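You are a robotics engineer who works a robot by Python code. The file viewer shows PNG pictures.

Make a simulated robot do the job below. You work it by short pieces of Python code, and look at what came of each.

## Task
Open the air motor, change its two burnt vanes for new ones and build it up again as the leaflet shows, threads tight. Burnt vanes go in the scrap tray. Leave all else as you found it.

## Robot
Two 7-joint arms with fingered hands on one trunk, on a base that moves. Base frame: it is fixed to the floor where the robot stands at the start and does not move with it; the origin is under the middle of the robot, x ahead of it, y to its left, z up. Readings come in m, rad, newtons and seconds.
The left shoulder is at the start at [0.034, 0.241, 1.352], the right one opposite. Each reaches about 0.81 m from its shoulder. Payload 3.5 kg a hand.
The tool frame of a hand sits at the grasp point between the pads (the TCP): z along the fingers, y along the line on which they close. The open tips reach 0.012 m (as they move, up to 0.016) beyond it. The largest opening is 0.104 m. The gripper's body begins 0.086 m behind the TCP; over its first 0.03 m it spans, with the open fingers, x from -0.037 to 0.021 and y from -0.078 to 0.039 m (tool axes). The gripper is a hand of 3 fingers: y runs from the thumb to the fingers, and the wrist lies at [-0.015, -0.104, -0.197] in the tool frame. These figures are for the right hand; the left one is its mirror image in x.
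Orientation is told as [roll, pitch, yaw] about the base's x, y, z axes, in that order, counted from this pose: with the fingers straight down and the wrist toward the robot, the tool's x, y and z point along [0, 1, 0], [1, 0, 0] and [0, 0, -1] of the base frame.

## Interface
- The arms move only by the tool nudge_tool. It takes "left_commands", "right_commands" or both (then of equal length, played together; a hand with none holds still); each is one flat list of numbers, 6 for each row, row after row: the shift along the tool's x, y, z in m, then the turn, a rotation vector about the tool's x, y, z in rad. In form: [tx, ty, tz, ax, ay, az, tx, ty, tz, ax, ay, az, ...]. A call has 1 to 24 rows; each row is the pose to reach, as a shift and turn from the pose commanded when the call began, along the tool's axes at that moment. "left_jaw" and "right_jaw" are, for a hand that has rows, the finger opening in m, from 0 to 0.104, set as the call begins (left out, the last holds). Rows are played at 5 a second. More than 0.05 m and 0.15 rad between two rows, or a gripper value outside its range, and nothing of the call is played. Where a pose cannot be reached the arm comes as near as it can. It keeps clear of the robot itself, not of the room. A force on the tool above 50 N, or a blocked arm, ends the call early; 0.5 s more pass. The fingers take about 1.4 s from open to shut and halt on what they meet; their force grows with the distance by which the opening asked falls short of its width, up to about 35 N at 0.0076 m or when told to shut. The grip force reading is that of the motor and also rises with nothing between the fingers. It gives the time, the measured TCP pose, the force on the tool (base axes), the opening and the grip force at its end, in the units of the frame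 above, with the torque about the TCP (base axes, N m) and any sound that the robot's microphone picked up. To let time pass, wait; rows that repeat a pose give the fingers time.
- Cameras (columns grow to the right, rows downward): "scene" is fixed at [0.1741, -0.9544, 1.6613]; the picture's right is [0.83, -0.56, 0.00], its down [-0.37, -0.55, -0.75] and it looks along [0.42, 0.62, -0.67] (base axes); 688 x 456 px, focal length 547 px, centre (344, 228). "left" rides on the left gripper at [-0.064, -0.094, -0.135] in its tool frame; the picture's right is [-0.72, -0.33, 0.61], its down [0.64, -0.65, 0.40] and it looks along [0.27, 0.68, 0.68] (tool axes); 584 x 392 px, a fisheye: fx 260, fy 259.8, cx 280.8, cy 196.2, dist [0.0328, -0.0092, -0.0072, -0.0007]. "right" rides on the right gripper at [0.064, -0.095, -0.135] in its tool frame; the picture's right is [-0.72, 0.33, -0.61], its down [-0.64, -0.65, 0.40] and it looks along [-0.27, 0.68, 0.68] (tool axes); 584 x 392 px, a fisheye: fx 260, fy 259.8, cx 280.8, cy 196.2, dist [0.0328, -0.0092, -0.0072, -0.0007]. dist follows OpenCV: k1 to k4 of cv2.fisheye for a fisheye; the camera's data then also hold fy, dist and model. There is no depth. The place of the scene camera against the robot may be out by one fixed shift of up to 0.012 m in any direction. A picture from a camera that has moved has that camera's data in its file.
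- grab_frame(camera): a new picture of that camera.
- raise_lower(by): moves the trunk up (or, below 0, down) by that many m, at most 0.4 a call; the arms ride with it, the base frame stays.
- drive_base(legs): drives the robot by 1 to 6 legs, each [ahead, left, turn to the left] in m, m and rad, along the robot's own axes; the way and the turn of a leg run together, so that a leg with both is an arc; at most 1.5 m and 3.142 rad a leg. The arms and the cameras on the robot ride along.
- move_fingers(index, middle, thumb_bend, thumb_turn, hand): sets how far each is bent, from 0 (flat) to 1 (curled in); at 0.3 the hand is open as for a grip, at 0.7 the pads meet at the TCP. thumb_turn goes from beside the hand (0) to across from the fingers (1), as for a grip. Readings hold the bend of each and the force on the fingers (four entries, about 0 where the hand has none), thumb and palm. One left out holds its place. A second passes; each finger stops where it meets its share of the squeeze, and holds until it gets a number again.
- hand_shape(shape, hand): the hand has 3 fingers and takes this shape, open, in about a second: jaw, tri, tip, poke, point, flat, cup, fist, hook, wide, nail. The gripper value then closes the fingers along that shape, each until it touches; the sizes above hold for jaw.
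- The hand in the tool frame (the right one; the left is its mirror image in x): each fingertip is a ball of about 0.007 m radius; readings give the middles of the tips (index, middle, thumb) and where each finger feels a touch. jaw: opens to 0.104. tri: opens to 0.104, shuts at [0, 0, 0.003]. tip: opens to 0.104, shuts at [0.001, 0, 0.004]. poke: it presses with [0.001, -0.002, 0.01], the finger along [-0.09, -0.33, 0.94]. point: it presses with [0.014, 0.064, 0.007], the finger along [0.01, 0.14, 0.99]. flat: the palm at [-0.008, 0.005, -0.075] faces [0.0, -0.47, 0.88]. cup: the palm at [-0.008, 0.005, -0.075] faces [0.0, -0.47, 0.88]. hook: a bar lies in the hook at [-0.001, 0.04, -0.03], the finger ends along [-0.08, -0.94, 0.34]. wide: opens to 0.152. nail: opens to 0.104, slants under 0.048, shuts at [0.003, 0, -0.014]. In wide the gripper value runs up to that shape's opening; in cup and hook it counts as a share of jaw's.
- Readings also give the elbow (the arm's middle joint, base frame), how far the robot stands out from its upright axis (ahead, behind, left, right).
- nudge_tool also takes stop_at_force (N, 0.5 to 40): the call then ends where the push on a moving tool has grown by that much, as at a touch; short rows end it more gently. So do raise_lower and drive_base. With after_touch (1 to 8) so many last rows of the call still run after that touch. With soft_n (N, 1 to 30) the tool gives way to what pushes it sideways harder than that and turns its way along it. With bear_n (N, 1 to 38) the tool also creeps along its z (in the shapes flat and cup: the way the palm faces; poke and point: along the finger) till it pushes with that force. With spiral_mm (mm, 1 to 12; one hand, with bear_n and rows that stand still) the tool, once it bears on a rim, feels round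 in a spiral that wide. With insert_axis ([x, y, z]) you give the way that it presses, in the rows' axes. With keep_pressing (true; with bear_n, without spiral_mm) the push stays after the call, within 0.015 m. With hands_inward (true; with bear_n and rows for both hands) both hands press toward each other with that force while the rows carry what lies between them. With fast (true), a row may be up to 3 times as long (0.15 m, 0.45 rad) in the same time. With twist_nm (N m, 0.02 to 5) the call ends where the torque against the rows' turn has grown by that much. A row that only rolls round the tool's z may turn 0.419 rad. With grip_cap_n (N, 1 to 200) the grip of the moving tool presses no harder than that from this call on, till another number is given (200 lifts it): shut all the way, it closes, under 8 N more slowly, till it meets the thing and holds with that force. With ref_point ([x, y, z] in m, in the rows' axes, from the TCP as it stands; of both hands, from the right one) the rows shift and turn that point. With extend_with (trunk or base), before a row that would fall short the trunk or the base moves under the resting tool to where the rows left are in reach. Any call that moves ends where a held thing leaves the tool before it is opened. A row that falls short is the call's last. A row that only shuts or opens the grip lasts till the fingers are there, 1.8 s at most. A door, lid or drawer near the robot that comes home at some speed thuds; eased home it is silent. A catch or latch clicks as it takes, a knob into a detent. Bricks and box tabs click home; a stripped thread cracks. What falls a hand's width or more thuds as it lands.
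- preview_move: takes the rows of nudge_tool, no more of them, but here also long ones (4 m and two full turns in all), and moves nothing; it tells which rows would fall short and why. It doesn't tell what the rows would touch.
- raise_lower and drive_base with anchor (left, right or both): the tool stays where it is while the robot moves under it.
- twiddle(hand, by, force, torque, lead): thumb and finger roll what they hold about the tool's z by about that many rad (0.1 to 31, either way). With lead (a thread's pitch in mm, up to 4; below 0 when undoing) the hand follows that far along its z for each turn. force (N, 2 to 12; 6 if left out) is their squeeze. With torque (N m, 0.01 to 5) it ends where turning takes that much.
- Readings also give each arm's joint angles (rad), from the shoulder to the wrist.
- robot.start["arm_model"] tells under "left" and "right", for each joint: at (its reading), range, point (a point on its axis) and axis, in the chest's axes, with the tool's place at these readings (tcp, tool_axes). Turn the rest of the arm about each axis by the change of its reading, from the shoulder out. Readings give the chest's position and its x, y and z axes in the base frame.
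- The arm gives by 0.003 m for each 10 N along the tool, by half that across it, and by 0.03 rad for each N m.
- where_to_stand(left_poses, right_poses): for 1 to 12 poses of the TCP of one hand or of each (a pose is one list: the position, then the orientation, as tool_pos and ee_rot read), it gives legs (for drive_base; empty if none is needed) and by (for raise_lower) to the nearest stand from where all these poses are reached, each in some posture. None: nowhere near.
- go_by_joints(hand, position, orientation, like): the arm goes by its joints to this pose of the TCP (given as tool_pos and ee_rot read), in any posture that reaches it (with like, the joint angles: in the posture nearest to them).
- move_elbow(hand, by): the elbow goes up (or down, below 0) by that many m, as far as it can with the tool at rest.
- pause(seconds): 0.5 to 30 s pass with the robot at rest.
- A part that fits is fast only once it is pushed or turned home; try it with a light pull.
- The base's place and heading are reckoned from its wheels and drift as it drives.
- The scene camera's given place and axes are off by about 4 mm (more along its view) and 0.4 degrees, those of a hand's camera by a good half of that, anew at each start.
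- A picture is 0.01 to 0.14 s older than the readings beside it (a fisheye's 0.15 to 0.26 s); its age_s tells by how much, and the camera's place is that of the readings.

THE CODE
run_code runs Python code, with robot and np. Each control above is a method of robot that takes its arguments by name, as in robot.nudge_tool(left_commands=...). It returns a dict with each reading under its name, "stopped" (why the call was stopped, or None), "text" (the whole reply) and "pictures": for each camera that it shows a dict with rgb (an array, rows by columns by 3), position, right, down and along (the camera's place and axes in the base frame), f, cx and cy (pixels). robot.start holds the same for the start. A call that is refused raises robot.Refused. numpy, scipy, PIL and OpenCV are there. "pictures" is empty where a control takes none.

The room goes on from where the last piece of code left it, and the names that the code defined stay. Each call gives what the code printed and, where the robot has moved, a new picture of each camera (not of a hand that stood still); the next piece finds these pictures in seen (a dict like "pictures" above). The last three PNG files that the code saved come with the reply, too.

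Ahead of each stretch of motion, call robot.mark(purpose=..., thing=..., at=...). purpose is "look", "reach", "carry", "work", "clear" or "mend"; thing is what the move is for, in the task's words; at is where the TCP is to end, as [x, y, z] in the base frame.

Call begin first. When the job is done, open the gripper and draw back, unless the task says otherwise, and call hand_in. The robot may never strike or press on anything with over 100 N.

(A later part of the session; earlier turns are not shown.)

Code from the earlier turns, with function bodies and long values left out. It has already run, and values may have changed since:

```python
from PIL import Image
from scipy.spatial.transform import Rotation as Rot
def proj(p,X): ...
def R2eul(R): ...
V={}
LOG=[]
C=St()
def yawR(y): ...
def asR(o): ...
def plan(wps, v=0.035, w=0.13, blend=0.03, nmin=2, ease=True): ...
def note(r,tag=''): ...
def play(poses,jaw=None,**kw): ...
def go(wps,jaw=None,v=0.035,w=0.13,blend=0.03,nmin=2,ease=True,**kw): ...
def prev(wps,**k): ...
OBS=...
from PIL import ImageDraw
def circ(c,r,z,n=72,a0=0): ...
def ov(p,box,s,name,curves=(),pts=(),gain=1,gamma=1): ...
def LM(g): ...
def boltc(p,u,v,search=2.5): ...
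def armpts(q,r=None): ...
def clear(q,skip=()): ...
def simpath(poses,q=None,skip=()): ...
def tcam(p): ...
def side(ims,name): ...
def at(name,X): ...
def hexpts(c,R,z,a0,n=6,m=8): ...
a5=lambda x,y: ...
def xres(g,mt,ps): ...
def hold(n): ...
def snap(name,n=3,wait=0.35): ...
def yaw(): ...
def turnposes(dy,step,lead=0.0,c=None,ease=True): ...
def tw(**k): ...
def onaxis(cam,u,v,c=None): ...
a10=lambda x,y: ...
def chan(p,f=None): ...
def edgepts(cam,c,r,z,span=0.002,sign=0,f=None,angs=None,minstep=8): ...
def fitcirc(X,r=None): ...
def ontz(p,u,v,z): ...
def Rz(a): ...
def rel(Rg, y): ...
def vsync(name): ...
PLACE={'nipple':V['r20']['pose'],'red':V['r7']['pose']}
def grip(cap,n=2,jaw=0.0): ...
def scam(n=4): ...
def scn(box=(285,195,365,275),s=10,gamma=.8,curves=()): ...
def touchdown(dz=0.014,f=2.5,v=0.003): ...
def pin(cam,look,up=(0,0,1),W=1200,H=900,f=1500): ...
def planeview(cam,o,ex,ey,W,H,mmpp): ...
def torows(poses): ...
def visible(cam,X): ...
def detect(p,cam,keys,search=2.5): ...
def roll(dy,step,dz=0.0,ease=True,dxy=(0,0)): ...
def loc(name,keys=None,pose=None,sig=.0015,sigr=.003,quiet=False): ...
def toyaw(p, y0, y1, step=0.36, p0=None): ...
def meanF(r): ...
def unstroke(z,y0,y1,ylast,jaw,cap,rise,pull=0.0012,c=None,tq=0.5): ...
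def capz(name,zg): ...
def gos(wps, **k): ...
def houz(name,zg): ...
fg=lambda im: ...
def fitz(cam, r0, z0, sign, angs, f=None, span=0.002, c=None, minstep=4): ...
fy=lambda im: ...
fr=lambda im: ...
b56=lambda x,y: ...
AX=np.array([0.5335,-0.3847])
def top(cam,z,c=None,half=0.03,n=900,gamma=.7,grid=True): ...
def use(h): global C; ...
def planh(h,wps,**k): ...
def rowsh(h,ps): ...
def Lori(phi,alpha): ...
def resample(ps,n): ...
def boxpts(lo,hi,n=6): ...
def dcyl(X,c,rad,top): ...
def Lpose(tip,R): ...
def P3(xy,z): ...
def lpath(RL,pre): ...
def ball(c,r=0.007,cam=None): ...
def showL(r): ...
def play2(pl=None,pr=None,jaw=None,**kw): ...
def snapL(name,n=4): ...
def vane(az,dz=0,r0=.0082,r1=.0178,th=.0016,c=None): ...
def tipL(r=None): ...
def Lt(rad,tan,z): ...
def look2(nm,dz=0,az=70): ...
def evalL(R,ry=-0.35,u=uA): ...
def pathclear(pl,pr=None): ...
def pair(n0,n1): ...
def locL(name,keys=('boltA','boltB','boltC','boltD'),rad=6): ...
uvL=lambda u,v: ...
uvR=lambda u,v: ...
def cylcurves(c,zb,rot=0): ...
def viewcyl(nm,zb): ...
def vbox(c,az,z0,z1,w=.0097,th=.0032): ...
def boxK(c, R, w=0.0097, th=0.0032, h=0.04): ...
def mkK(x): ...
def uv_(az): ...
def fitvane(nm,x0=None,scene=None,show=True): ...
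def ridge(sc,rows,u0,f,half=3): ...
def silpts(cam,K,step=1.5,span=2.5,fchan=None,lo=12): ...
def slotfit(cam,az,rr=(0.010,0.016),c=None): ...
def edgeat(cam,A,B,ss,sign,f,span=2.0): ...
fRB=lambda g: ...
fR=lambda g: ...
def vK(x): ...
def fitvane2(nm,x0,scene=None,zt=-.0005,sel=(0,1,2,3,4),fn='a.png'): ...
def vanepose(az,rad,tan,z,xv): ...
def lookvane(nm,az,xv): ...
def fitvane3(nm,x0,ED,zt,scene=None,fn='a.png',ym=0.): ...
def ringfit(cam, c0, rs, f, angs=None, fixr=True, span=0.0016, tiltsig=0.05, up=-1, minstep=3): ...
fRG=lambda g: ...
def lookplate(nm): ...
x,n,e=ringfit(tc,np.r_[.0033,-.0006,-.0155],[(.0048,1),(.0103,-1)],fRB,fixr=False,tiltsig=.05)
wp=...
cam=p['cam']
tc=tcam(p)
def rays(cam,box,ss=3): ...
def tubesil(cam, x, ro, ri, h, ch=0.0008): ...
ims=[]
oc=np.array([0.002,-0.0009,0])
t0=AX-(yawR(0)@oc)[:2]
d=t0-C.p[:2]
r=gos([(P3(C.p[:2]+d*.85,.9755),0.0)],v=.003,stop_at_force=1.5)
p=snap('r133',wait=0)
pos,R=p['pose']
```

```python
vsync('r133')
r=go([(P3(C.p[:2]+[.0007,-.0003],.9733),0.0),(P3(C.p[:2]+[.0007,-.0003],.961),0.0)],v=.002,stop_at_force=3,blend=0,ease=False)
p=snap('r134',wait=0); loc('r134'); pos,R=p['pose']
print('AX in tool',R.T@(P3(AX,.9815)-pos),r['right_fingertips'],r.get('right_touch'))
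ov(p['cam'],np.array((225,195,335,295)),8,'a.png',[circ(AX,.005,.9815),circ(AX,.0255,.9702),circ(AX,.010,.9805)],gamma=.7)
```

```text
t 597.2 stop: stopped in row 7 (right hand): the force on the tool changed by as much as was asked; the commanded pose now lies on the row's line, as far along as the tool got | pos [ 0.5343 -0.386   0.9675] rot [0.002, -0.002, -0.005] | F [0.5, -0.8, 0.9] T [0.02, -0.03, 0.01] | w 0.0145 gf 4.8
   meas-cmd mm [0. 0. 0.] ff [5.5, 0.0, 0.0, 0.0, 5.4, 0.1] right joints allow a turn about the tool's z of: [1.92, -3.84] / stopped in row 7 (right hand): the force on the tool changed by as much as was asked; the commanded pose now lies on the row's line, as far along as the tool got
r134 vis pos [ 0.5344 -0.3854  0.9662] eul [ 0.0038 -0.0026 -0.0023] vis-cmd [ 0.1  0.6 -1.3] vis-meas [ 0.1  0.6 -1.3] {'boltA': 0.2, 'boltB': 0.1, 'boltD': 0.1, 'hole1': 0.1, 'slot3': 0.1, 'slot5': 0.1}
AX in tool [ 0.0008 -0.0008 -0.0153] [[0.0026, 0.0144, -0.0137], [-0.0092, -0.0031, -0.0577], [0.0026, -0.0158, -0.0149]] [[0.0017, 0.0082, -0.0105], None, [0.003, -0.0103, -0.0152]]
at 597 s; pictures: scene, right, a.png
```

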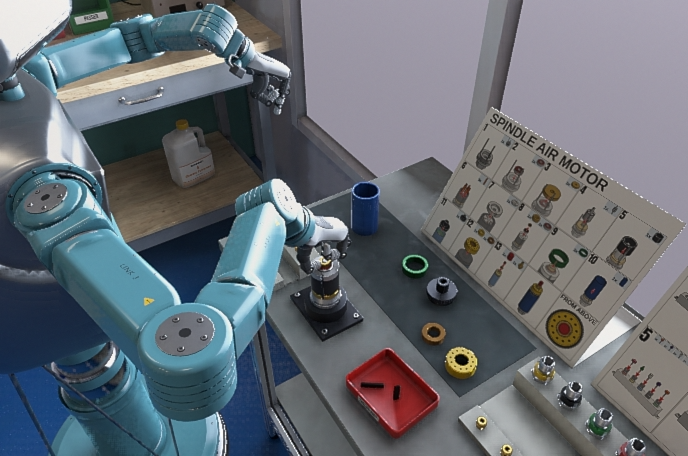

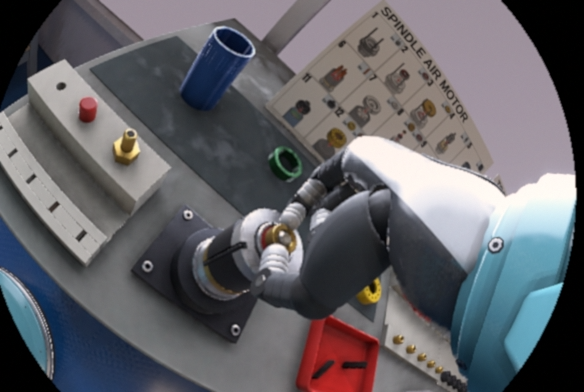

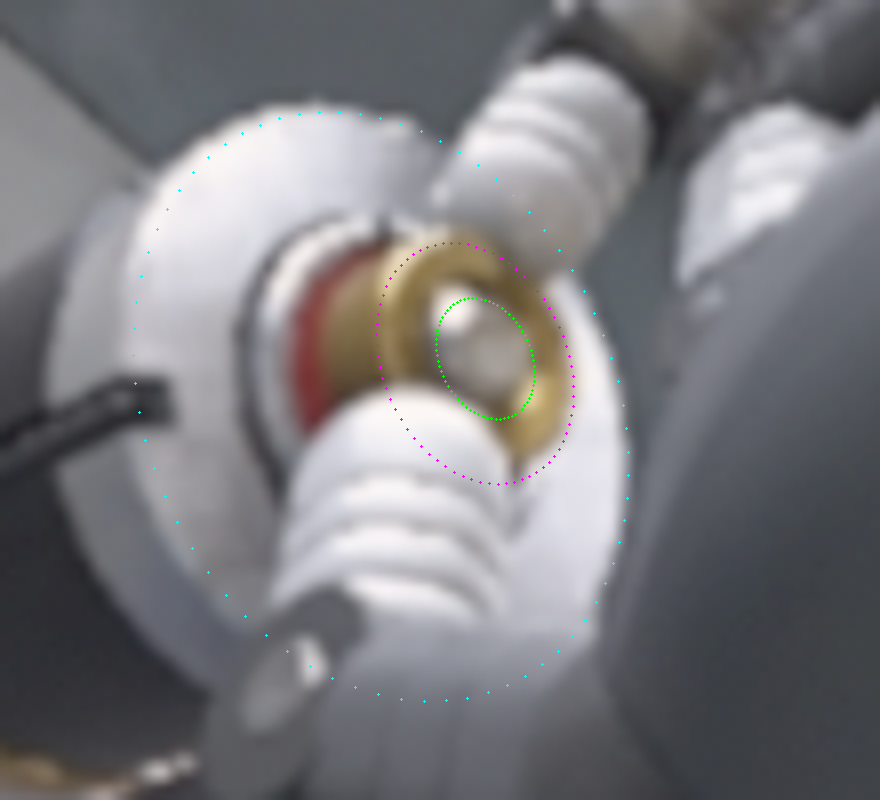

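```python
robot.mark(purpose='clear',thing='brass collar',at=[0.548,-0.386,1.01])
ps=hold(2)+plan([(P3(C.p[:2],.99),0.0),(P3(C.p[:2]+[.014,0],1.012),0.0)],v=.015,blend=.02); ps+=[ps[-1]]
r=play(ps,jaw=0.036)
p=snap('r135',wait=0); loc('r135'); cam=p['cam']
ov(cam,np.array((185,215,295,315)),8,'a.png',[circ(AX,.005,.9815),circ(AX,.0255,.9702),circ(AX,.010,.9805)],gamma=.7)
print(fitz(cam,.0103,.9805,-1,None,fRB))
print(ringfit(cam,np.r_[AX,.9805],[(.0053,1),(.0103,-1)],fRB,fixr=False))
```

```text
t 599.8 stop: None | pos [ 0.5488 -0.3857  1.0105] rot [0.002, 0.002, 0.005] | F [-0.5, -0.3, -0.1] T [0.01, -0.01, -0.02] | w 0.0358 gf 0.1
   meas-cmd mm [ 0.5  0.3 -1.5] ff [0.0, 0.0, 0.0, 0.1, 0.0, 0.0] right joints allow a turn about the tool's z of: [2.269, -3.84]
r135 vis pos [ 0.548  -0.3851  1.0089] eul [0.0019 0.002  0.0071] vis-cmd [-0.3  0.9 -3.1] vis-meas [-0.8  0.6 -1.6] {'boltA': 0.1, 'boltB': 0.0, 'boltD': 0.1, 'hole1': 0.1, 'slot3': 0.2, 'slot5': 0.1}
(array([0.0097, 0.9813]), 46, 0.38)
(array([ 0.5344, -0.3843,  0.9805, -0.0123,  0.0137,  0.0057,  0.0099]), 70, 0.24)
at 600 s; pictures: scene, right, a.png
```

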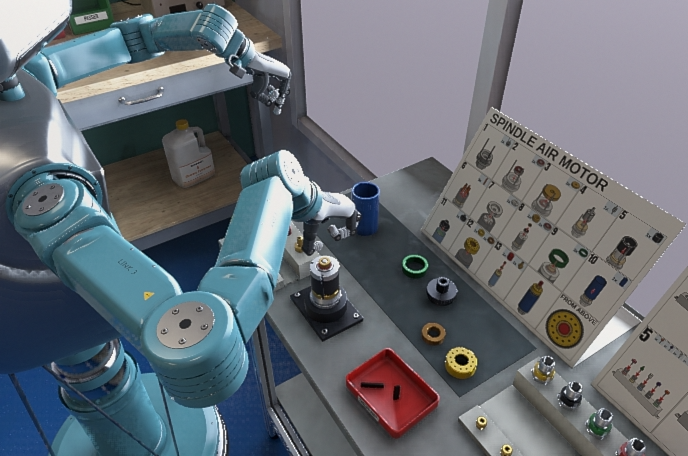

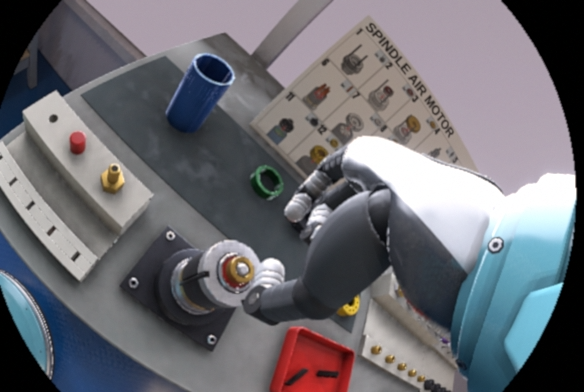

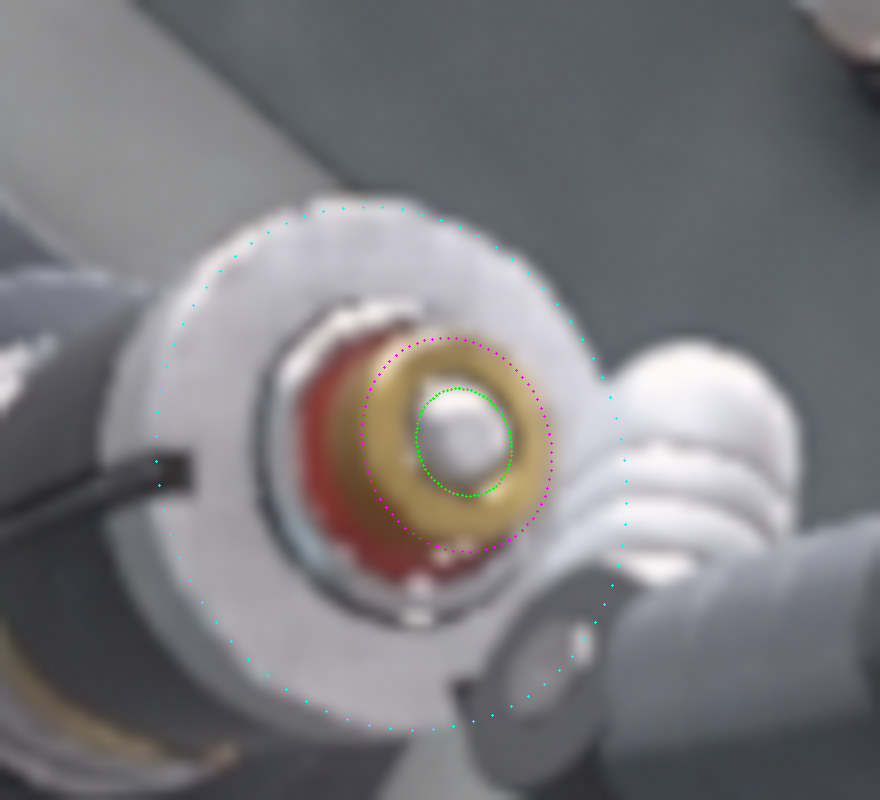

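```python
for k in V:
    if 'pose' in V[k] and k[0]=='r' and 48<=int(''.join(ch for ch in k[1:] if ch.isdigit()) or 0)<=75: print(k,V[k]['pose'][0],round(R2eul(V[k]['pose'][1])[2],2),len(OBS.get(k,{})))
```

```text
r48 [ 0.5326 -0.3828  1.0982] -3.08 6
r51 [ 0.5318 -0.3862  1.0141] 0.41 7
r52 [ 0.5355 -0.383   0.9834] 0.4 7
r53 [ 0.5358 -0.3833  1.0094] 0.4 7
r56 [ 0.5323 -0.3846  1.0104] -0.25 5
r57 [ 0.5335 -0.383   0.9852] -1.4 3
r58 [ 0.5333 -0.3855  0.9817] -1.4 3
r59 [ 0.5333 -0.3854  0.9857] -1.4 3
r60 [ 0.6558 -0.2706  0.8647] 0.3 1
r62 [ 0.5334 -0.3871  1.0045] 0.01 6
r63 [ 0.5335 -0.3844  0.9672] -0.0 6
r64 [ 0.5342 -0.3848  0.9661] -0.0 6
r65 [ 0.5346 -0.3837  0.9989] -0.0 6
r66 [ 0.6738 -0.3357  0.8635] -0.0 0
r68 [ 0.5327 -0.3847  0.9847] -0.0 6
r69 [ 0.5344 -0.3851  0.9467] -0.0 6
r70 [ 0.5343 -0.3848  0.9455] -0.0 6
r71 [ 0.5349 -0.3855  0.9678] -0.0 6
r72 [ 0.5347 -0.3854  1.0241] -0.0 6
r73 [ 0.6606 -0.4637  0.8798] 0.6 1
r74b [ 0.6589 -0.4644  0.9208] 0.6 2
r75 [ 0.5366 -0.3724  0.9984] -0.34 6
at 600 s; pictures: none, as the robot has not moved
```

```python
for k in ['r56','r135']:
    cam=V[k]['cam']
    print(k,'collar',ringfit(cam,np.r_[AX,.9805],[(.0057,1),(.0099,-1)],fRB,fixr=False,tiltsig=.01))
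    print('   bearing red',ringfit(cam,np.r_[AX,.9716],[(.0118,-1)],fRG,fixr=False,tiltsig=.002))
Image.fromarray(np.hstack([np.array(top(V[k]['cam'],.9705,n=700)) for k in ['r56','r135','r122']])).save('a.png')
fG=lambda g:g[...,1]-(g[...,0]+g[...,2])/2
for k in ['r132','r134','r135']:
    print(k,'green',ringfit(V[k]['cam'],np.r_[.739,-.3998,.868],[(.025,-1),(.0203,1)],fG,fixr=False,tiltsig=.002,span=.003))
Image.fromarray(np.hstack([np.array(top(V[k]['cam'],.868,c=(.7417,-.3998),half=.04,n=700)) for k in ['r132','r135']])).save('b.png')
```

```text
r56 collar (array([ 0.5339, -0.3845,  0.9805,  0.0009,  0.0167,  0.0054,  0.0101]), 69, 0.24)
   bearing red (array([ 0.5339, -0.3851,  0.9716, -0.0001, -0.0001,  0.0124]), 26, 0.16)
r135 collar (array([ 0.5344, -0.3843,  0.9805, -0.0034,  0.0033,  0.0057,  0.0099]), 70, 0.24)
   bearing red (array([ 0.5341, -0.3847,  0.9716, -0.0002, -0.0004,  0.0125]), 28, 0.23)
r132 green (array([ 0.7385, -0.3991,  0.868 ,  0.0002,  0.0001,  0.0265,  0.0193]), 71, 0.24)
r134 green (array([ 0.74  , -0.4002,  0.868 , -0.0002,  0.0008,  0.0268,  0.0193]), 72, 0.26)
r135 green (array([ 0.7395, -0.3999,  0.868 , -0.0001,  0.0004,  0.0266,  0.0196]), 72, 0.21)
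at 600 s; pictures: b.png
```

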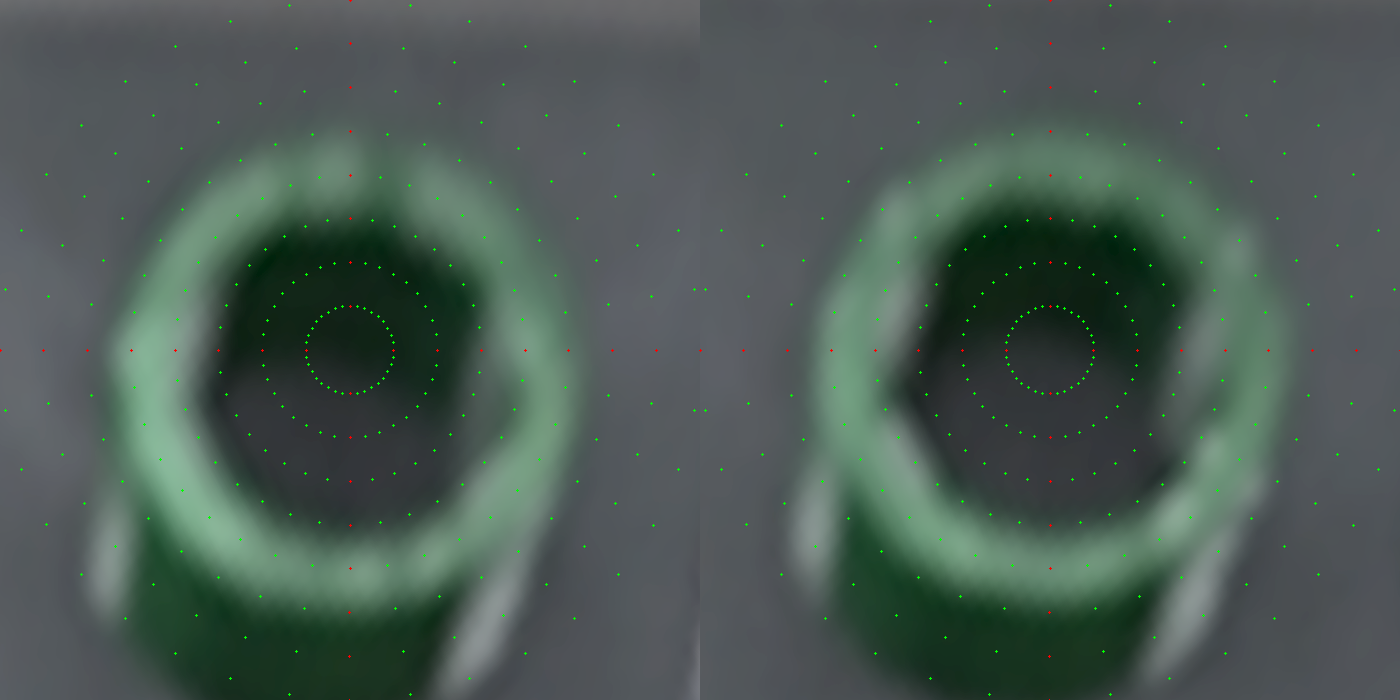

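```python
GC=np.array([0.7393,-0.3998])
tg=GC+[0.002,0]
wp=[(P3([.62,-.392],1.005),0.0),(P3(tg-[.01,0],.93),0.0),(P3(tg,.888),0.0)]
print(simpath(plan(wp+[(P3(tg,.864),0.0)])))
r=prev(wp+[(P3(tg,.864),0.0)])
for t,p,R,d in LOG:
    if np.linalg.norm(p-PLACE['green'][0])<.004 or (np.linalg.norm(p[:2]-AX)<.005 and abs(p[2]-.9835)<.001 and abs(R2eul(R)[2]-.4)<.02): print(t,p,d['right_opening'] if 'right_opening' in d else [k for k in d if 'right' in k],d['right_fingertips'])
```

```text
(array([ 1.413 ,  0.8961, -1.5132,  1.3782,  1.0169, -0.8168,  0.689 ]), np.float64(3.1348928734807832e-06), (np.float64(0.054), 'motor', 6))
10 rows: every row is in reach
right fingertips at the last pose, as now bent (base frame): [[0.767, -0.397, 0.876], [0.739, -0.408, 0.909], [0.716, -0.398, 0.877]]
 [ 0.5352 -0.3838  0.9835] ['right_tool_pos', 'right_ee_rot', 'right_contact_force', 'right_ft_torque', 'right_grip_width', 'right_grasp_force', 'right_shape', 'right_bend', 'right_finger forces', 'right_fingertips', 'right_joint angles', 'right_elbow', "right joints allow a turn about the tool's z of"] [[0.009, 0.0409, 0.0036], [-0.0086, 0.0412, 0.0039], [0.0001, -0.041, 0.0024]]
 [ 0.5352 -0.3838  0.9835] ['right_tool_pos', 'right_ee_rot', 'right_contact_force', 'right_mean force', 'right_ft_torque', 'right_grip_width', 'right_grasp_force', 'right_shape', 'right_bend', 'right_finger forces', 'right_fingertips', 'right_touch', 'right_joint angles', 'right_elbow', "right joints allow a turn about the tool's z of"] [[0.0091, 0.0281, 0.0035], [-0.0084, 0.0279, 0.0053], [-0.0001, -0.0334, 0.0034]]
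 [ 0.7417 -0.3998  0.8649] ['right_tool_pos', 'right_ee_rot', 'right_contact_force', 'right_ft_torque', 'right_grip_width', 'right_grasp_force', 'right_shape', 'right_bend', 'right_finger forces', 'right_fingertips', 'right_touch', 'right_joint angles', 'right_elbow', "right joints allow a turn about the tool's z of", 'stopped in row 5 (right hand)'] [[0.0089, 0.0262, 0.0036], [-0.0084, 0.0279, 0.0053], [-0.0001, -0.0334, 0.0034]]
at 600 s; pictures: scene
```

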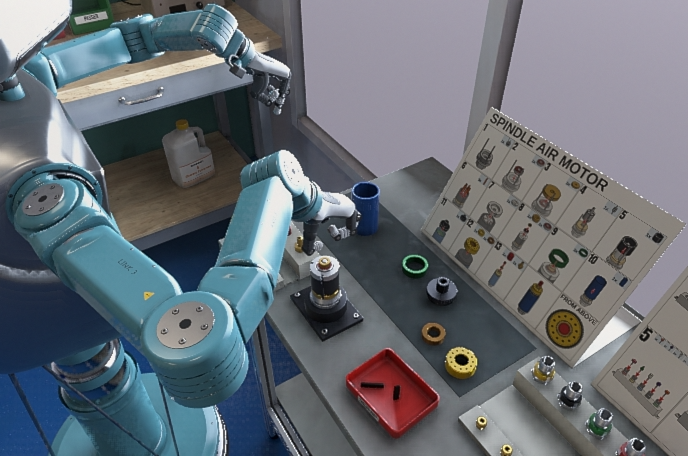

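```python
robot.mark(purpose='reach',thing='green ring',at=[float(tg[0]),float(tg[1]),0.865])
r=robot.hand_shape(shape='tri',hand='right'); note(r)
r=gos(wp,jaw=0.068,grip_cap_n=6)
p=snap('r136',wait=0); loc('r136'); pos,R=p['pose']
x,n,e=ringfit(p['cam'],np.r_[GC,.8685],[(.0255,-1),(.0198,1)],fG,fixr=False,tiltsig=.002,span=.003); print(x,n,e,'tool',R.T@(x[:3]-pos))
ov(p['cam'],np.array((190,190,330,330)),6,'a.png',[circ(x,.025,.8685),circ(x,.0203,.8685),circ(x,.025,.853)],gamma=.7)
```

```text
t 602.9 stop: None | pos [ 0.7415 -0.3992  0.8847] rot [-0.002, -0.002, 0.004] | F [0.1, 0.5, -0.1] T [0.0, -0.01, 0.03] | w 0.0685 gf 0.1
   meas-cmd mm [ 0.2  0.6 -3.3] ff [0.1, 0.0, 0.0, 0.0, 0.0, 0.0] right joints allow a turn about the tool's z of: [1.745, -1.222]
no landmarks
[ 0.739  -0.3995  0.8685 -0.0006  0.      0.0253  0.02  ] 62 0.29 tool [-0.0002 -0.0026  0.0162]
at 603 s; pictures: scene, right, a.png
```

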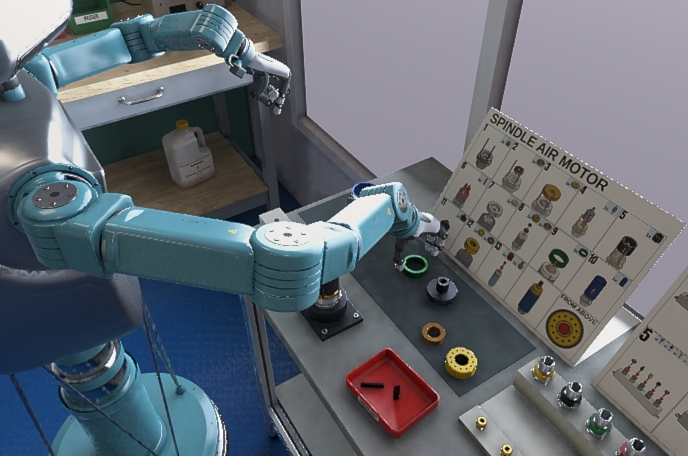

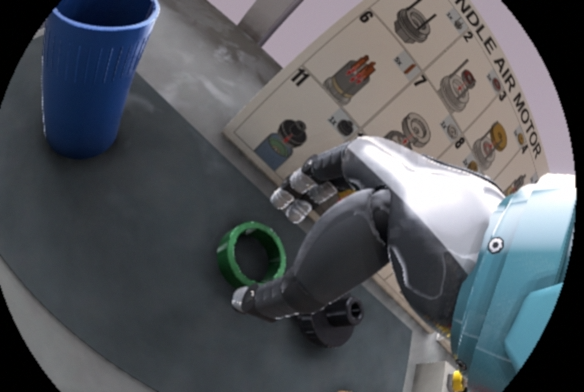

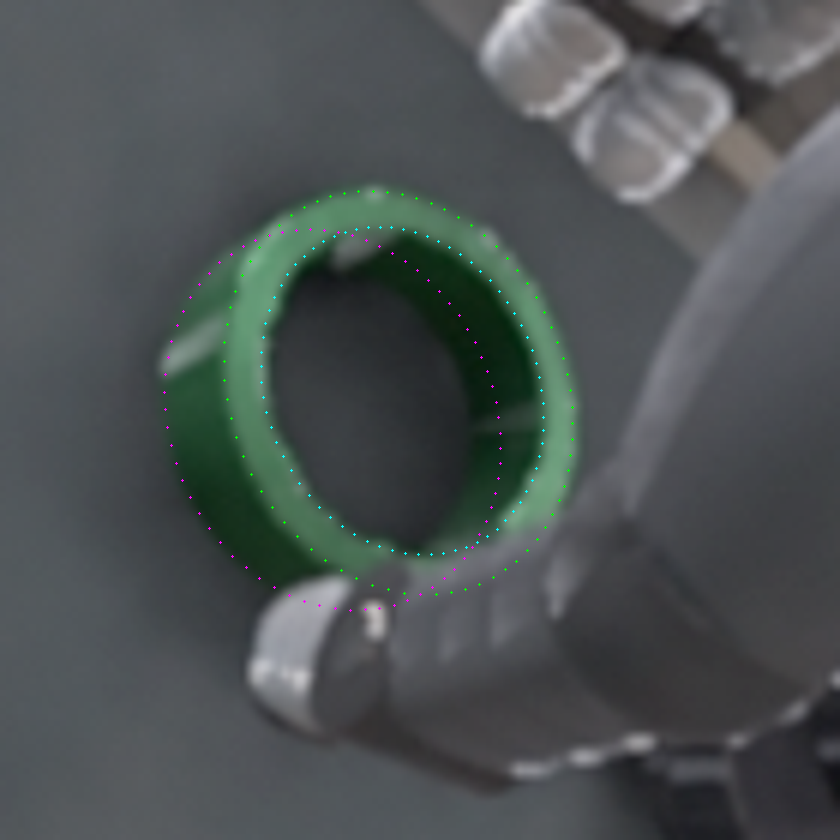

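```python
r=go([(C.p+[0,0,-0.0195],None)],v=.008)
r=grip(6,2)
p=snap('r137',wait=0); tc=tcam(p); print(r['right_tool_pos'])
zt=r['right_tool_pos'][2]-.8685
x,n,e=ringfit(tc,np.r_[0,-.0026,zt],[(.0253,-1),(.020,1)],fG,fixr=False,tiltsig=.002,span=.002); print(x,n,e)
ov(tc,np.array((210,180,350,320)),6,'a.png',[circ(x,.025,zt),circ(x,.0203,zt),circ(x,.025,zt+.0155)],gamma=.7)
```

```text
t 604.1 stop: None | pos [ 0.7402 -0.3984  0.8662] rot [-0.002, -0.002, 0.004] | F [0.0, 0.3, 0.1] T [0.03, -0.02, 0.02] | w 0.0685 gf 0.0
   meas-cmd mm [-1.1  1.4 -2.3] ff [0.0, 0.0, 0.0, 0.0, 0.0, 0.1] right joints allow a turn about the tool's z of: [1.745, -0.175]
t 605.9 stop: None | pos [ 0.74   -0.3981  0.8662] rot [-0.002, -0.002, 0.004] | F [-0.2, 0.5, 0.8] T [0.01, -0.03, 0.02] | w 0.0447 gf 5.9
   meas-cmd mm [-1.3  1.7 -2.3] ff [1.9, 3.8, 0.0, 0.0, 5.6, 0.0] right joints allow a turn about the tool's z of: [1.745, -0.175]
   tips [[0.0092, 0.0273, 0.004], [-0.0095, 0.0286, 0.0042], [0.0001, -0.0327, 0.0037]] touch [[0.0081, 0.0222, 0.0038], [-0.0079, 0.0227, 0.0038], [-0.0008, -0.0276, 0.003]]
[0.74, -0.3981, 0.8662]
[-0.0015 -0.0019 -0.0023  0.0007 -0.0006  0.0254  0.02  ] 47 0.39
at 606 s; pictures: scene, right, a.png
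```

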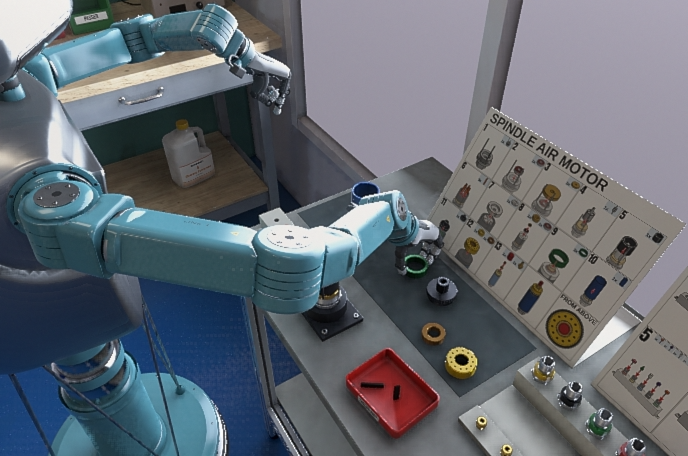

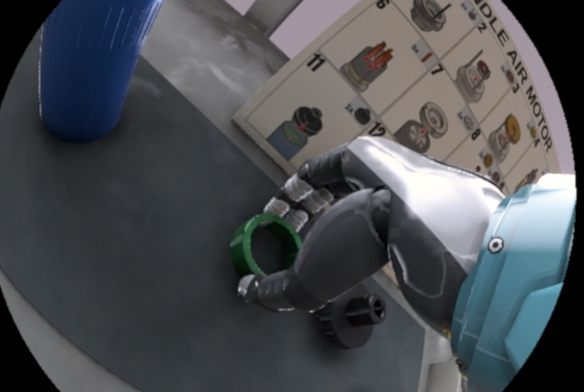

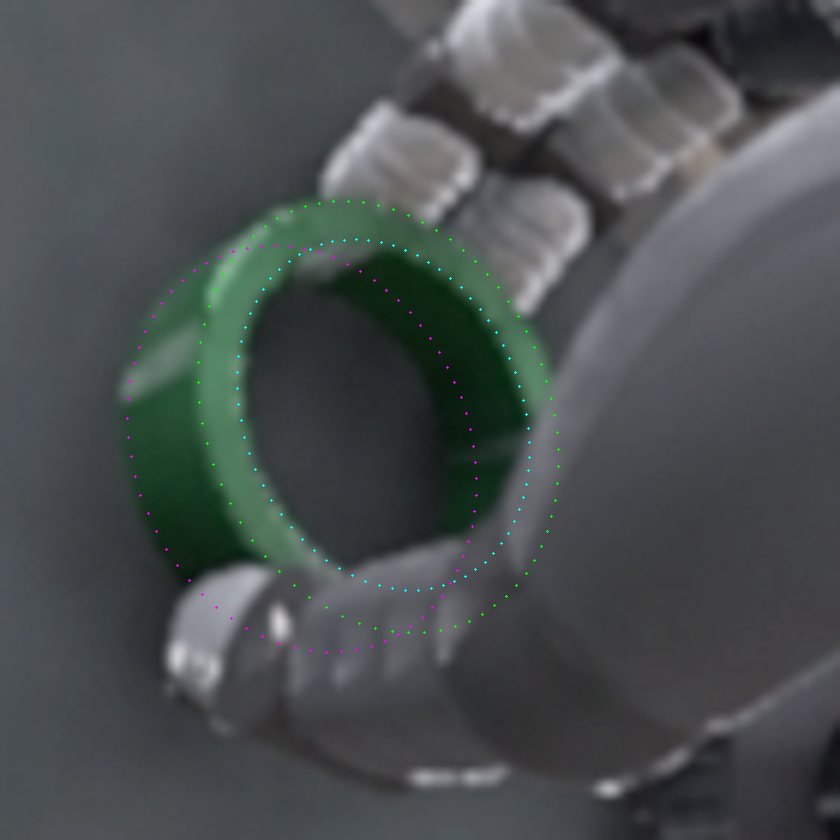

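```python
og=np.array([-0.001,-0.002,0]); t0=AX-(yawR(0)@og)[:2]
robot.mark(purpose='carry',thing='green ring',at=[float(t0[0]),float(t0[1]),0.984])
wp=[(P3(C.p[:2],.90),0.0),(P3([.66,-.393],.995),0.0),(P3(t0+[.03,0],1.018),0.0),(P3(t0,1.012),0.0),(P3(t0,.990),0.0)]
print(simpath(plan(wp),skip=())[1:])
r=gos(wp,v=.03,blend=.025)
print(r['right_fingertips'],r.get('right_touch'))
p=snap('r138',wait=0); loc('r138'); pos,R=p['pose']; tc=tcam(p)
x,n,e=ringfit(tc,np.r_[-.001,-.002,-.0023],[(.0253,-1),(.020,1)],fG,fixr=False,tiltsig=.01,span=.002); print(x,n,e)
print('AX in tool',R.T@(P3(AX,.9702)-pos))
ov(p['cam'],np.array((210,180,350,320)),6,'a.png',[circ(AX,.0255,.9702),circ(AX,.010,.9805),circ(x,.025,x[2])@R.T+pos,circ(x,.025,x[2]+.0155)@R.T+pos],gamma=.7)
```

```text
(np.float64(1.5609659362566692e-05), (np.float64(0.049), 'motor', 14))
t 608.9 stop: None | pos [ 0.5348 -0.3834  0.9864] rot [-0.002, -0.002, 0.004] | F [-0.3, 0.5, 0.6] T [-0.01, 0.0, -0.01] | w 0.0441 gf 6.4
   meas-cmd mm [-0.7  0.3 -3.6] ff [2.7, 3.7, 0.0, 0.1, 6.2, 0.0] right joints allow a turn about the tool's z of: [1.92, -3.84]
[[0.0079, 0.0276, 0.0043], [-0.0095, 0.0286, 0.0042], [0.0001, -0.0327, 0.0037]] [[0.0068, 0.0226, 0.0042], [-0.0079, 0.023, 0.0039], [0.0, -0.028, 0.0036]]
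r138 vis pos [ 0.5356 -0.3824  0.9882] eul [-0.0008 -0.0022  0.0063] vis-cmd [ 0.1  1.3 -1.8] vis-meas [0.8 1.  1.8] {'boltA': 0.1, 'boltB': 0.1, 'boltD': 0.1, 'hole1': 0.1, 'slot3': 0.2, 'slot5': 0.2}
[-0.0016 -0.0022 -0.0023  0.0238 -0.0184  0.0258  0.0202] 43 0.35
AX in tool [-0.0023 -0.0021  0.018 ]
at 609 s; pictures: scene, right, a.png
```

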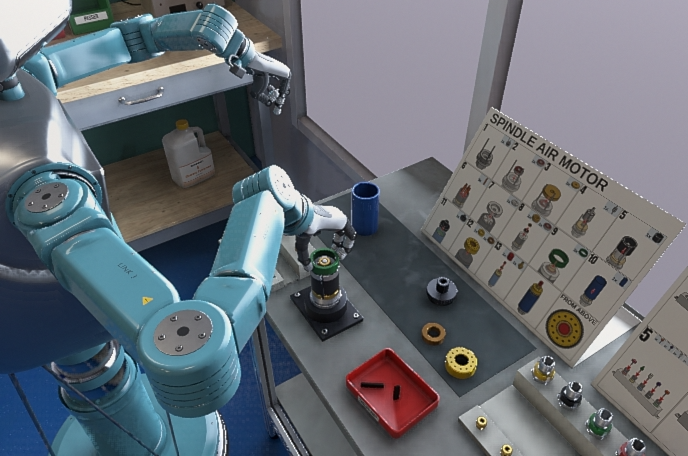

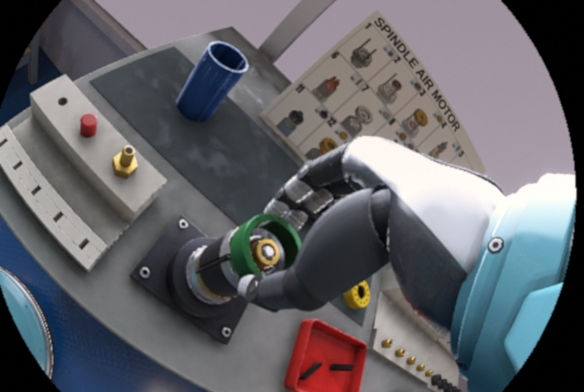

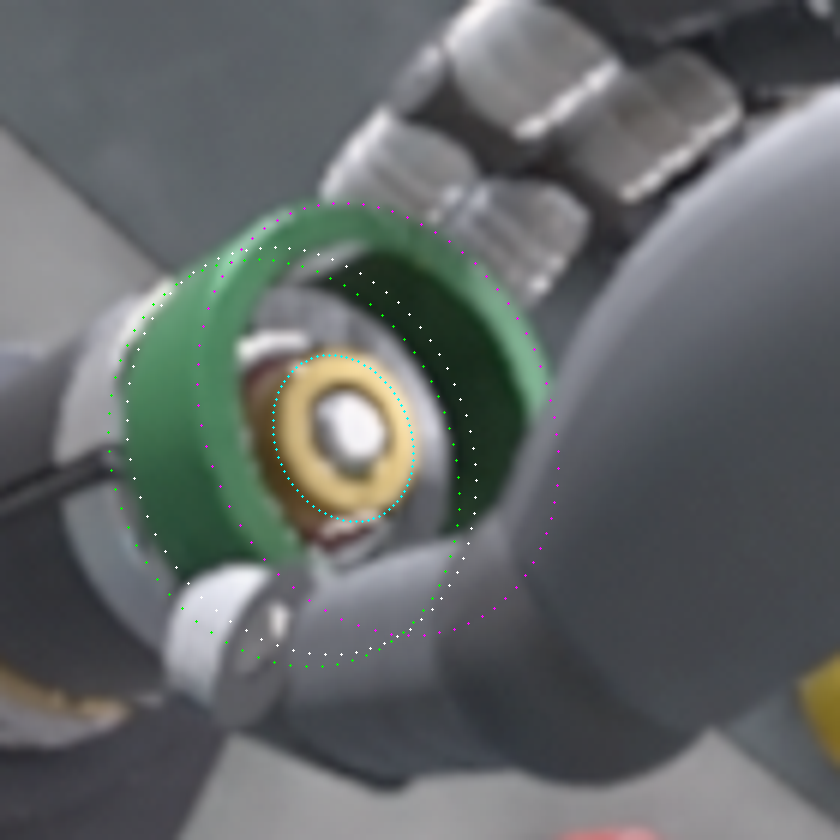

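```python
vsync('r138')
t1=C.p[:2]+np.array([.0003,-.0007])
r=go([(P3(t1,.9865),0.0),(P3(t1,.980),0.0)],v=.002,stop_at_force=2.0,blend=0,ease=False)
print(r['right_fingertips'],r.get('right_touch'))
p=snap('r139',wait=0); loc('r139'); pos,R=p['pose']; tc=tcam(p); cam=p['cam']
for z in (.9857,.9865):
    x,n,e=ringfit(cam,np.r_[AX,z],[(.0253,-1),(.020,1)],fG,fixr=False,tiltsig=.002,span=.002); print(x,n,e,(x[:2]-AX)*1000)
print('AX in tool',R.T@(P3(AX,.9702)-pos))
ov(cam,np.array((210,195,320,305)),8,'a.png',[circ(AX,.025,.9702),circ(AX,.010,.9805),circ(AX,.025,.986),circ(AX,.020,.986),circ(AX,.020,.9702)],gamma=.7)
```

```text
t 610.3 stop: stopped in row 4 (right hand): the force on the tool changed by as much as was asked; the commanded pose now lies on the row's line, as far along as the tool got | pos [ 0.5363 -0.3854  0.9846] rot [-0.004, -0.001, -0.004] | F [0.0, -0.2, 0.8] T [0.01, -0.01, 0.01] | w 0.0441 gf 6.1
   meas-cmd mm [0. 0. 0.] ff [2.7, 3.7, 0.0, 0.0, 6.3, 0.0] right joints allow a turn about the tool's z of: [1.92, -3.84] / stopped in row 4 (right hand): the force on the tool changed by as much as was asked; the commanded pose now lies on the row's line, as far along as the tool got
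[[0.0079, 0.0276, 0.0043], [-0.0095, 0.0286, 0.0042], [0.0012, -0.034, 0.0026]] [[0.0066, 0.0219, 0.0038], [-0.0075, 0.0231, 0.004], [-0.0001, -0.0288, 0.0025]]
r139 vis pos [ 0.5364 -0.3835  0.9844] eul [-0.001  -0.0015 -0.0035] vis-cmd [ 0.1  1.9 -0.2] vis-meas [ 0.1  1.9 -0.2] {'boltA': 0.1, 'boltB': 0.2, 'boltD': 0.2, 'hole1': 0.1, 'slot3': 0.1, 'slot5': 0.2}
[ 0.5349 -0.3857  0.9857 -0.0013  0.0009  0.0258  0.0204] 43 0.4 [ 1.3975 -1.0271]
[ 0.5343 -0.3853  0.9865 -0.0014  0.0008  0.0257  0.0203] 43 0.4 [ 0.8425 -0.6143]
AX in tool [-0.0012 -0.0029  0.0142]
at 610 s; pictures: scene, a.png
```

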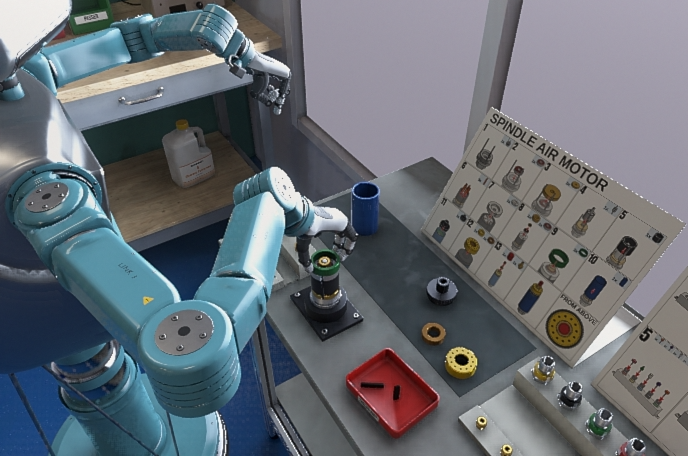

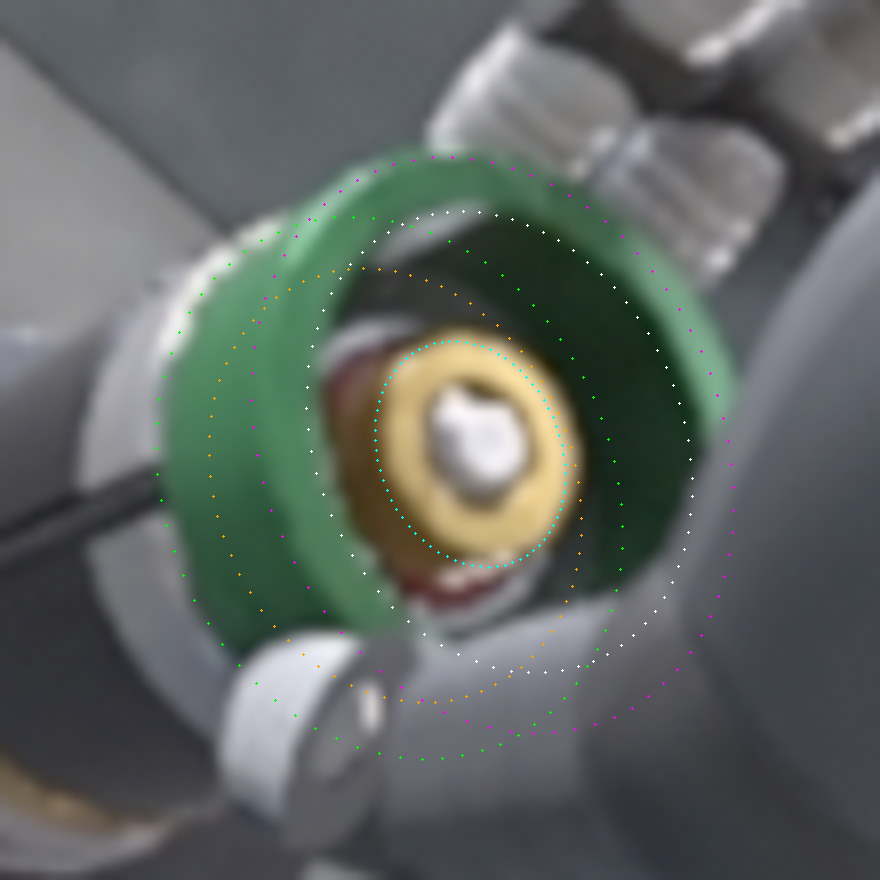

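```python
def rel(k):
    cam=V[k]['cam']
    xc,n,e=ringfit(cam,np.r_[AX,.981],[(.0057,1),(.0101,-1)],fRB,fixr=False,tiltsig=.002)
    xg,n2,e2=ringfit(cam,np.r_[AX,.9865],[(.0253,-1),(.020,1)],fG,fixr=False,tiltsig=.002,span=.002)
    print(k,'collar',((xc[:2]-AX)*1000).round(2),xc[5:],n,e,'ring',((xg[:2]-AX)*1000).round(2),xg[5:],n2,e2,'diff',((xg-xc)[:2]*1000).round(2))
    return xc,xg
p=snap('r140',wait=0,n=5); loc('r140')
for k in ['r51','r52','r139','r140']: rel(k)
ims=[np.array(ov(V[k]['cam'],np.array((210,195,320,305)),6,None,[],gamma=.7)) for k in ['r52','r140']]
Image.fromarray(np.hstack(ims)).save('a.png')
```

```text
r140 vis pos [ 0.5364 -0.3835  0.9844] eul [-0.0011 -0.0018 -0.0036] vis-cmd [ 0.1  1.9 -0.2] vis-meas [ 0.1  1.9 -0.2] {'boltA': 0.2, 'boltB': 0.2, 'boltD': 0.2, 'hole1': 0.1, 'slot3': 0.1, 'slot5': 0.2}
r51 collar [-0.01  0.22] [0.0056 0.0099] 72 0.13 ring [2.05 1.12] [0.0259 0.0206] 71 0.22 diff [2.06 0.91]
r52 collar [0.01 0.11] [0.0056 0.01  ] 72 0.19 ring [1.17 0.38] [0.0258 0.0204] 47 0.3 diff [1.16 0.27]
r139 collar [0.82 0.09] [0.0056 0.0098] 72 0.26 ring [ 0.84 -0.61] [0.0257 0.0203] 43 0.4 diff [ 0.03 -0.71]
r140 collar [0.77 0.12] [0.0056 0.0098] 72 0.24 ring [ 0.76 -0.58] [0.0258 0.0203] 42 0.42 diff [-0.01 -0.7 ]
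at 610 s; pictures: a.png
```

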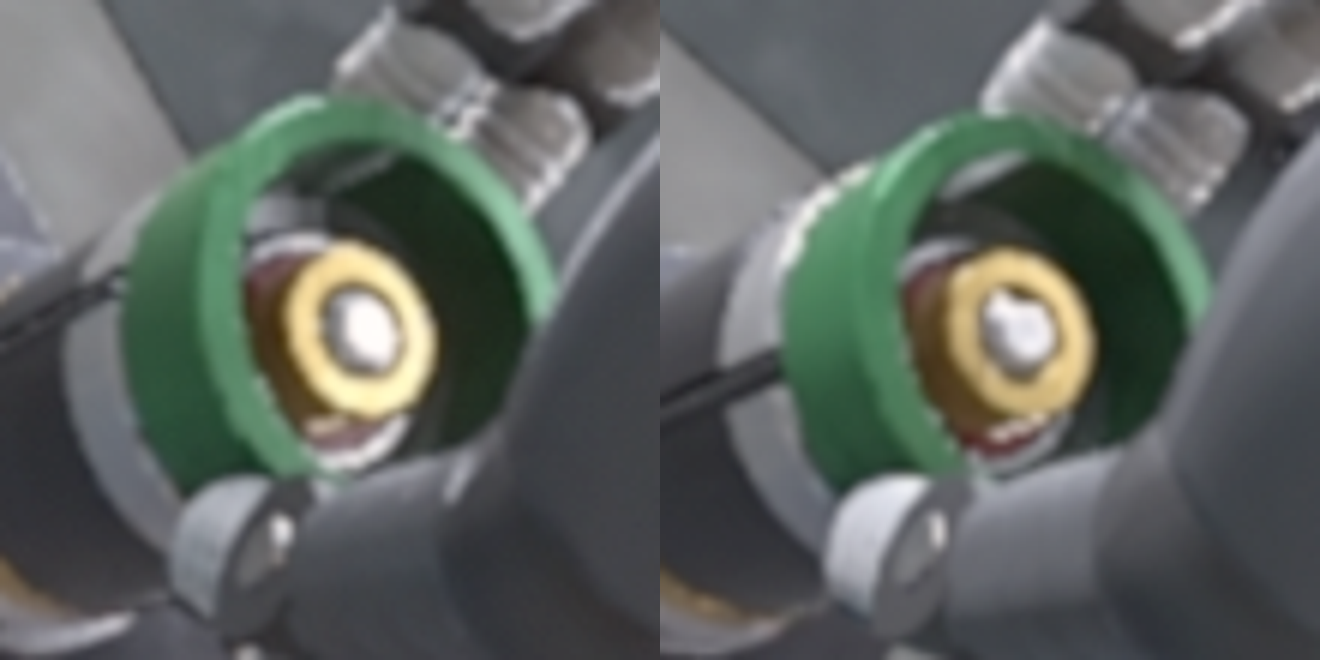

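```python
print(C.p,yaw(),C.last['right_tool_pos'],C.last['right_contact_force'])
cam=V['r140']['cam']
a=top(cam,.9702,half=.034,n=800); b=top(V['r135']['cam'],.9702,half=.034,n=800)
Image.fromarray(np.hstack([np.array(a),np.array(b)])).save('a.png')
sc=scam(6)
ov(sc,np.array((300,235,350,300)),14,'b.png',[circ(AX,.025,.9865),circ(AX,.025,.9702)],gamma=.8)
```

```text
[ 0.5363 -0.3854  0.9846] -0.004000000000000001 [0.5363, -0.3854, 0.9846] [0.0, -0.2, 0.8]
at 610 s; pictures: a.png, b.png
```

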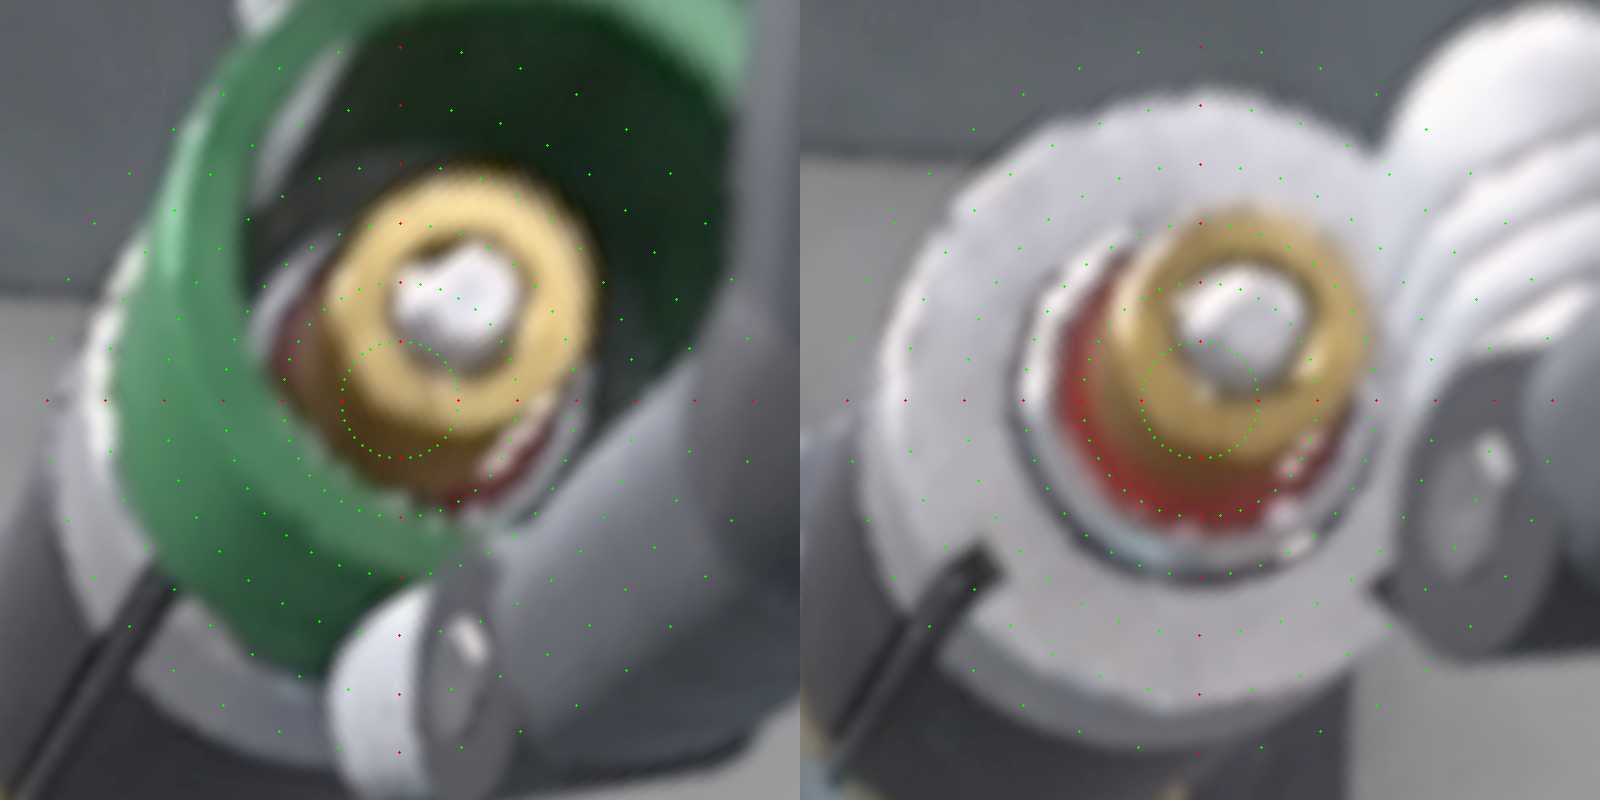

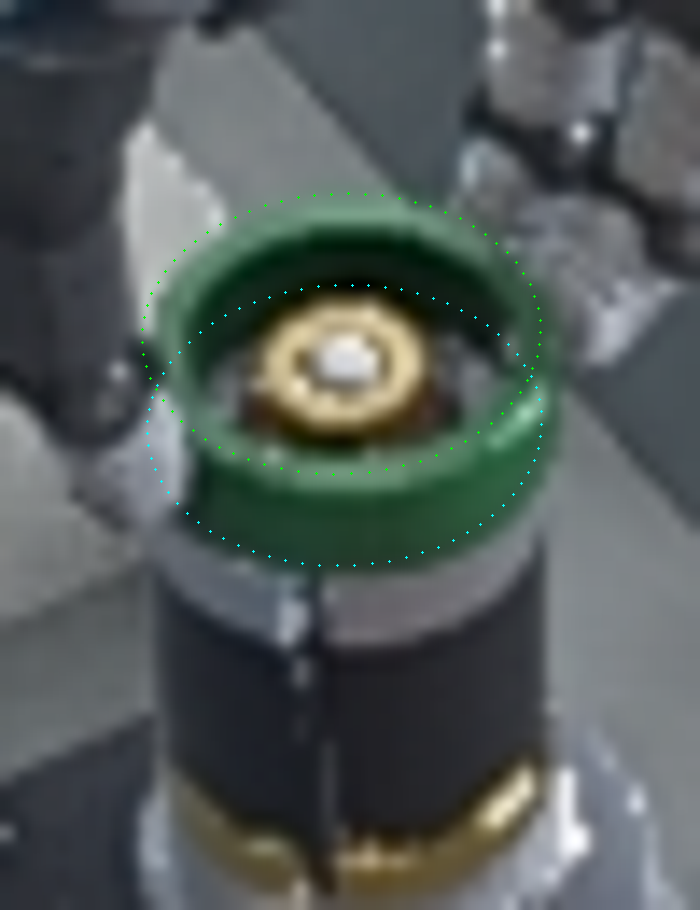

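```python
vsync('r140')
p1=C.p+[-.0003,.0007,.0002]
r=play([(p1,C.R)]*3)
p=snap('r141',wait=0,n=5); loc('r141'); rel('r141')
a=top(p['cam'],.9702,half=.034,n=800); a.save('a.png')
```

```text
t 611.0 stop: None | pos [ 0.5363 -0.3854  0.9846] rot [-0.004, -0.001, -0.004] | F [-0.4, -0.3, -0.2] T [0.02, -0.06, -0.01] | w 0.0441 gf 6.2
   meas-cmd mm [ 0.2 -2.6 -0. ] ff [2.6, 3.7, 0.0, 0.0, 6.4, 0.1] right joints allow a turn about the tool's z of: [1.92, -3.84]
r141 vis pos [ 0.5364 -0.3835  0.9845] eul [-0.0007 -0.0018 -0.0033] vis-cmd [ 0.3 -0.7 -0.2] vis-meas [ 0.1  1.9 -0.1] {'boltA': 0.1, 'boltB': 0.1, 'boltD': 0.2, 'hole1': 0.1, 'slot3': 0.1, 'slot5': 0.2}
r141 collar [0.82 0.03] [0.0056 0.0099] 72 0.23 ring [ 0.85 -0.62] [0.0257 0.0202] 43 0.42 diff [ 0.03 -0.64]
at 611 s; pictures: scene, a.png
```

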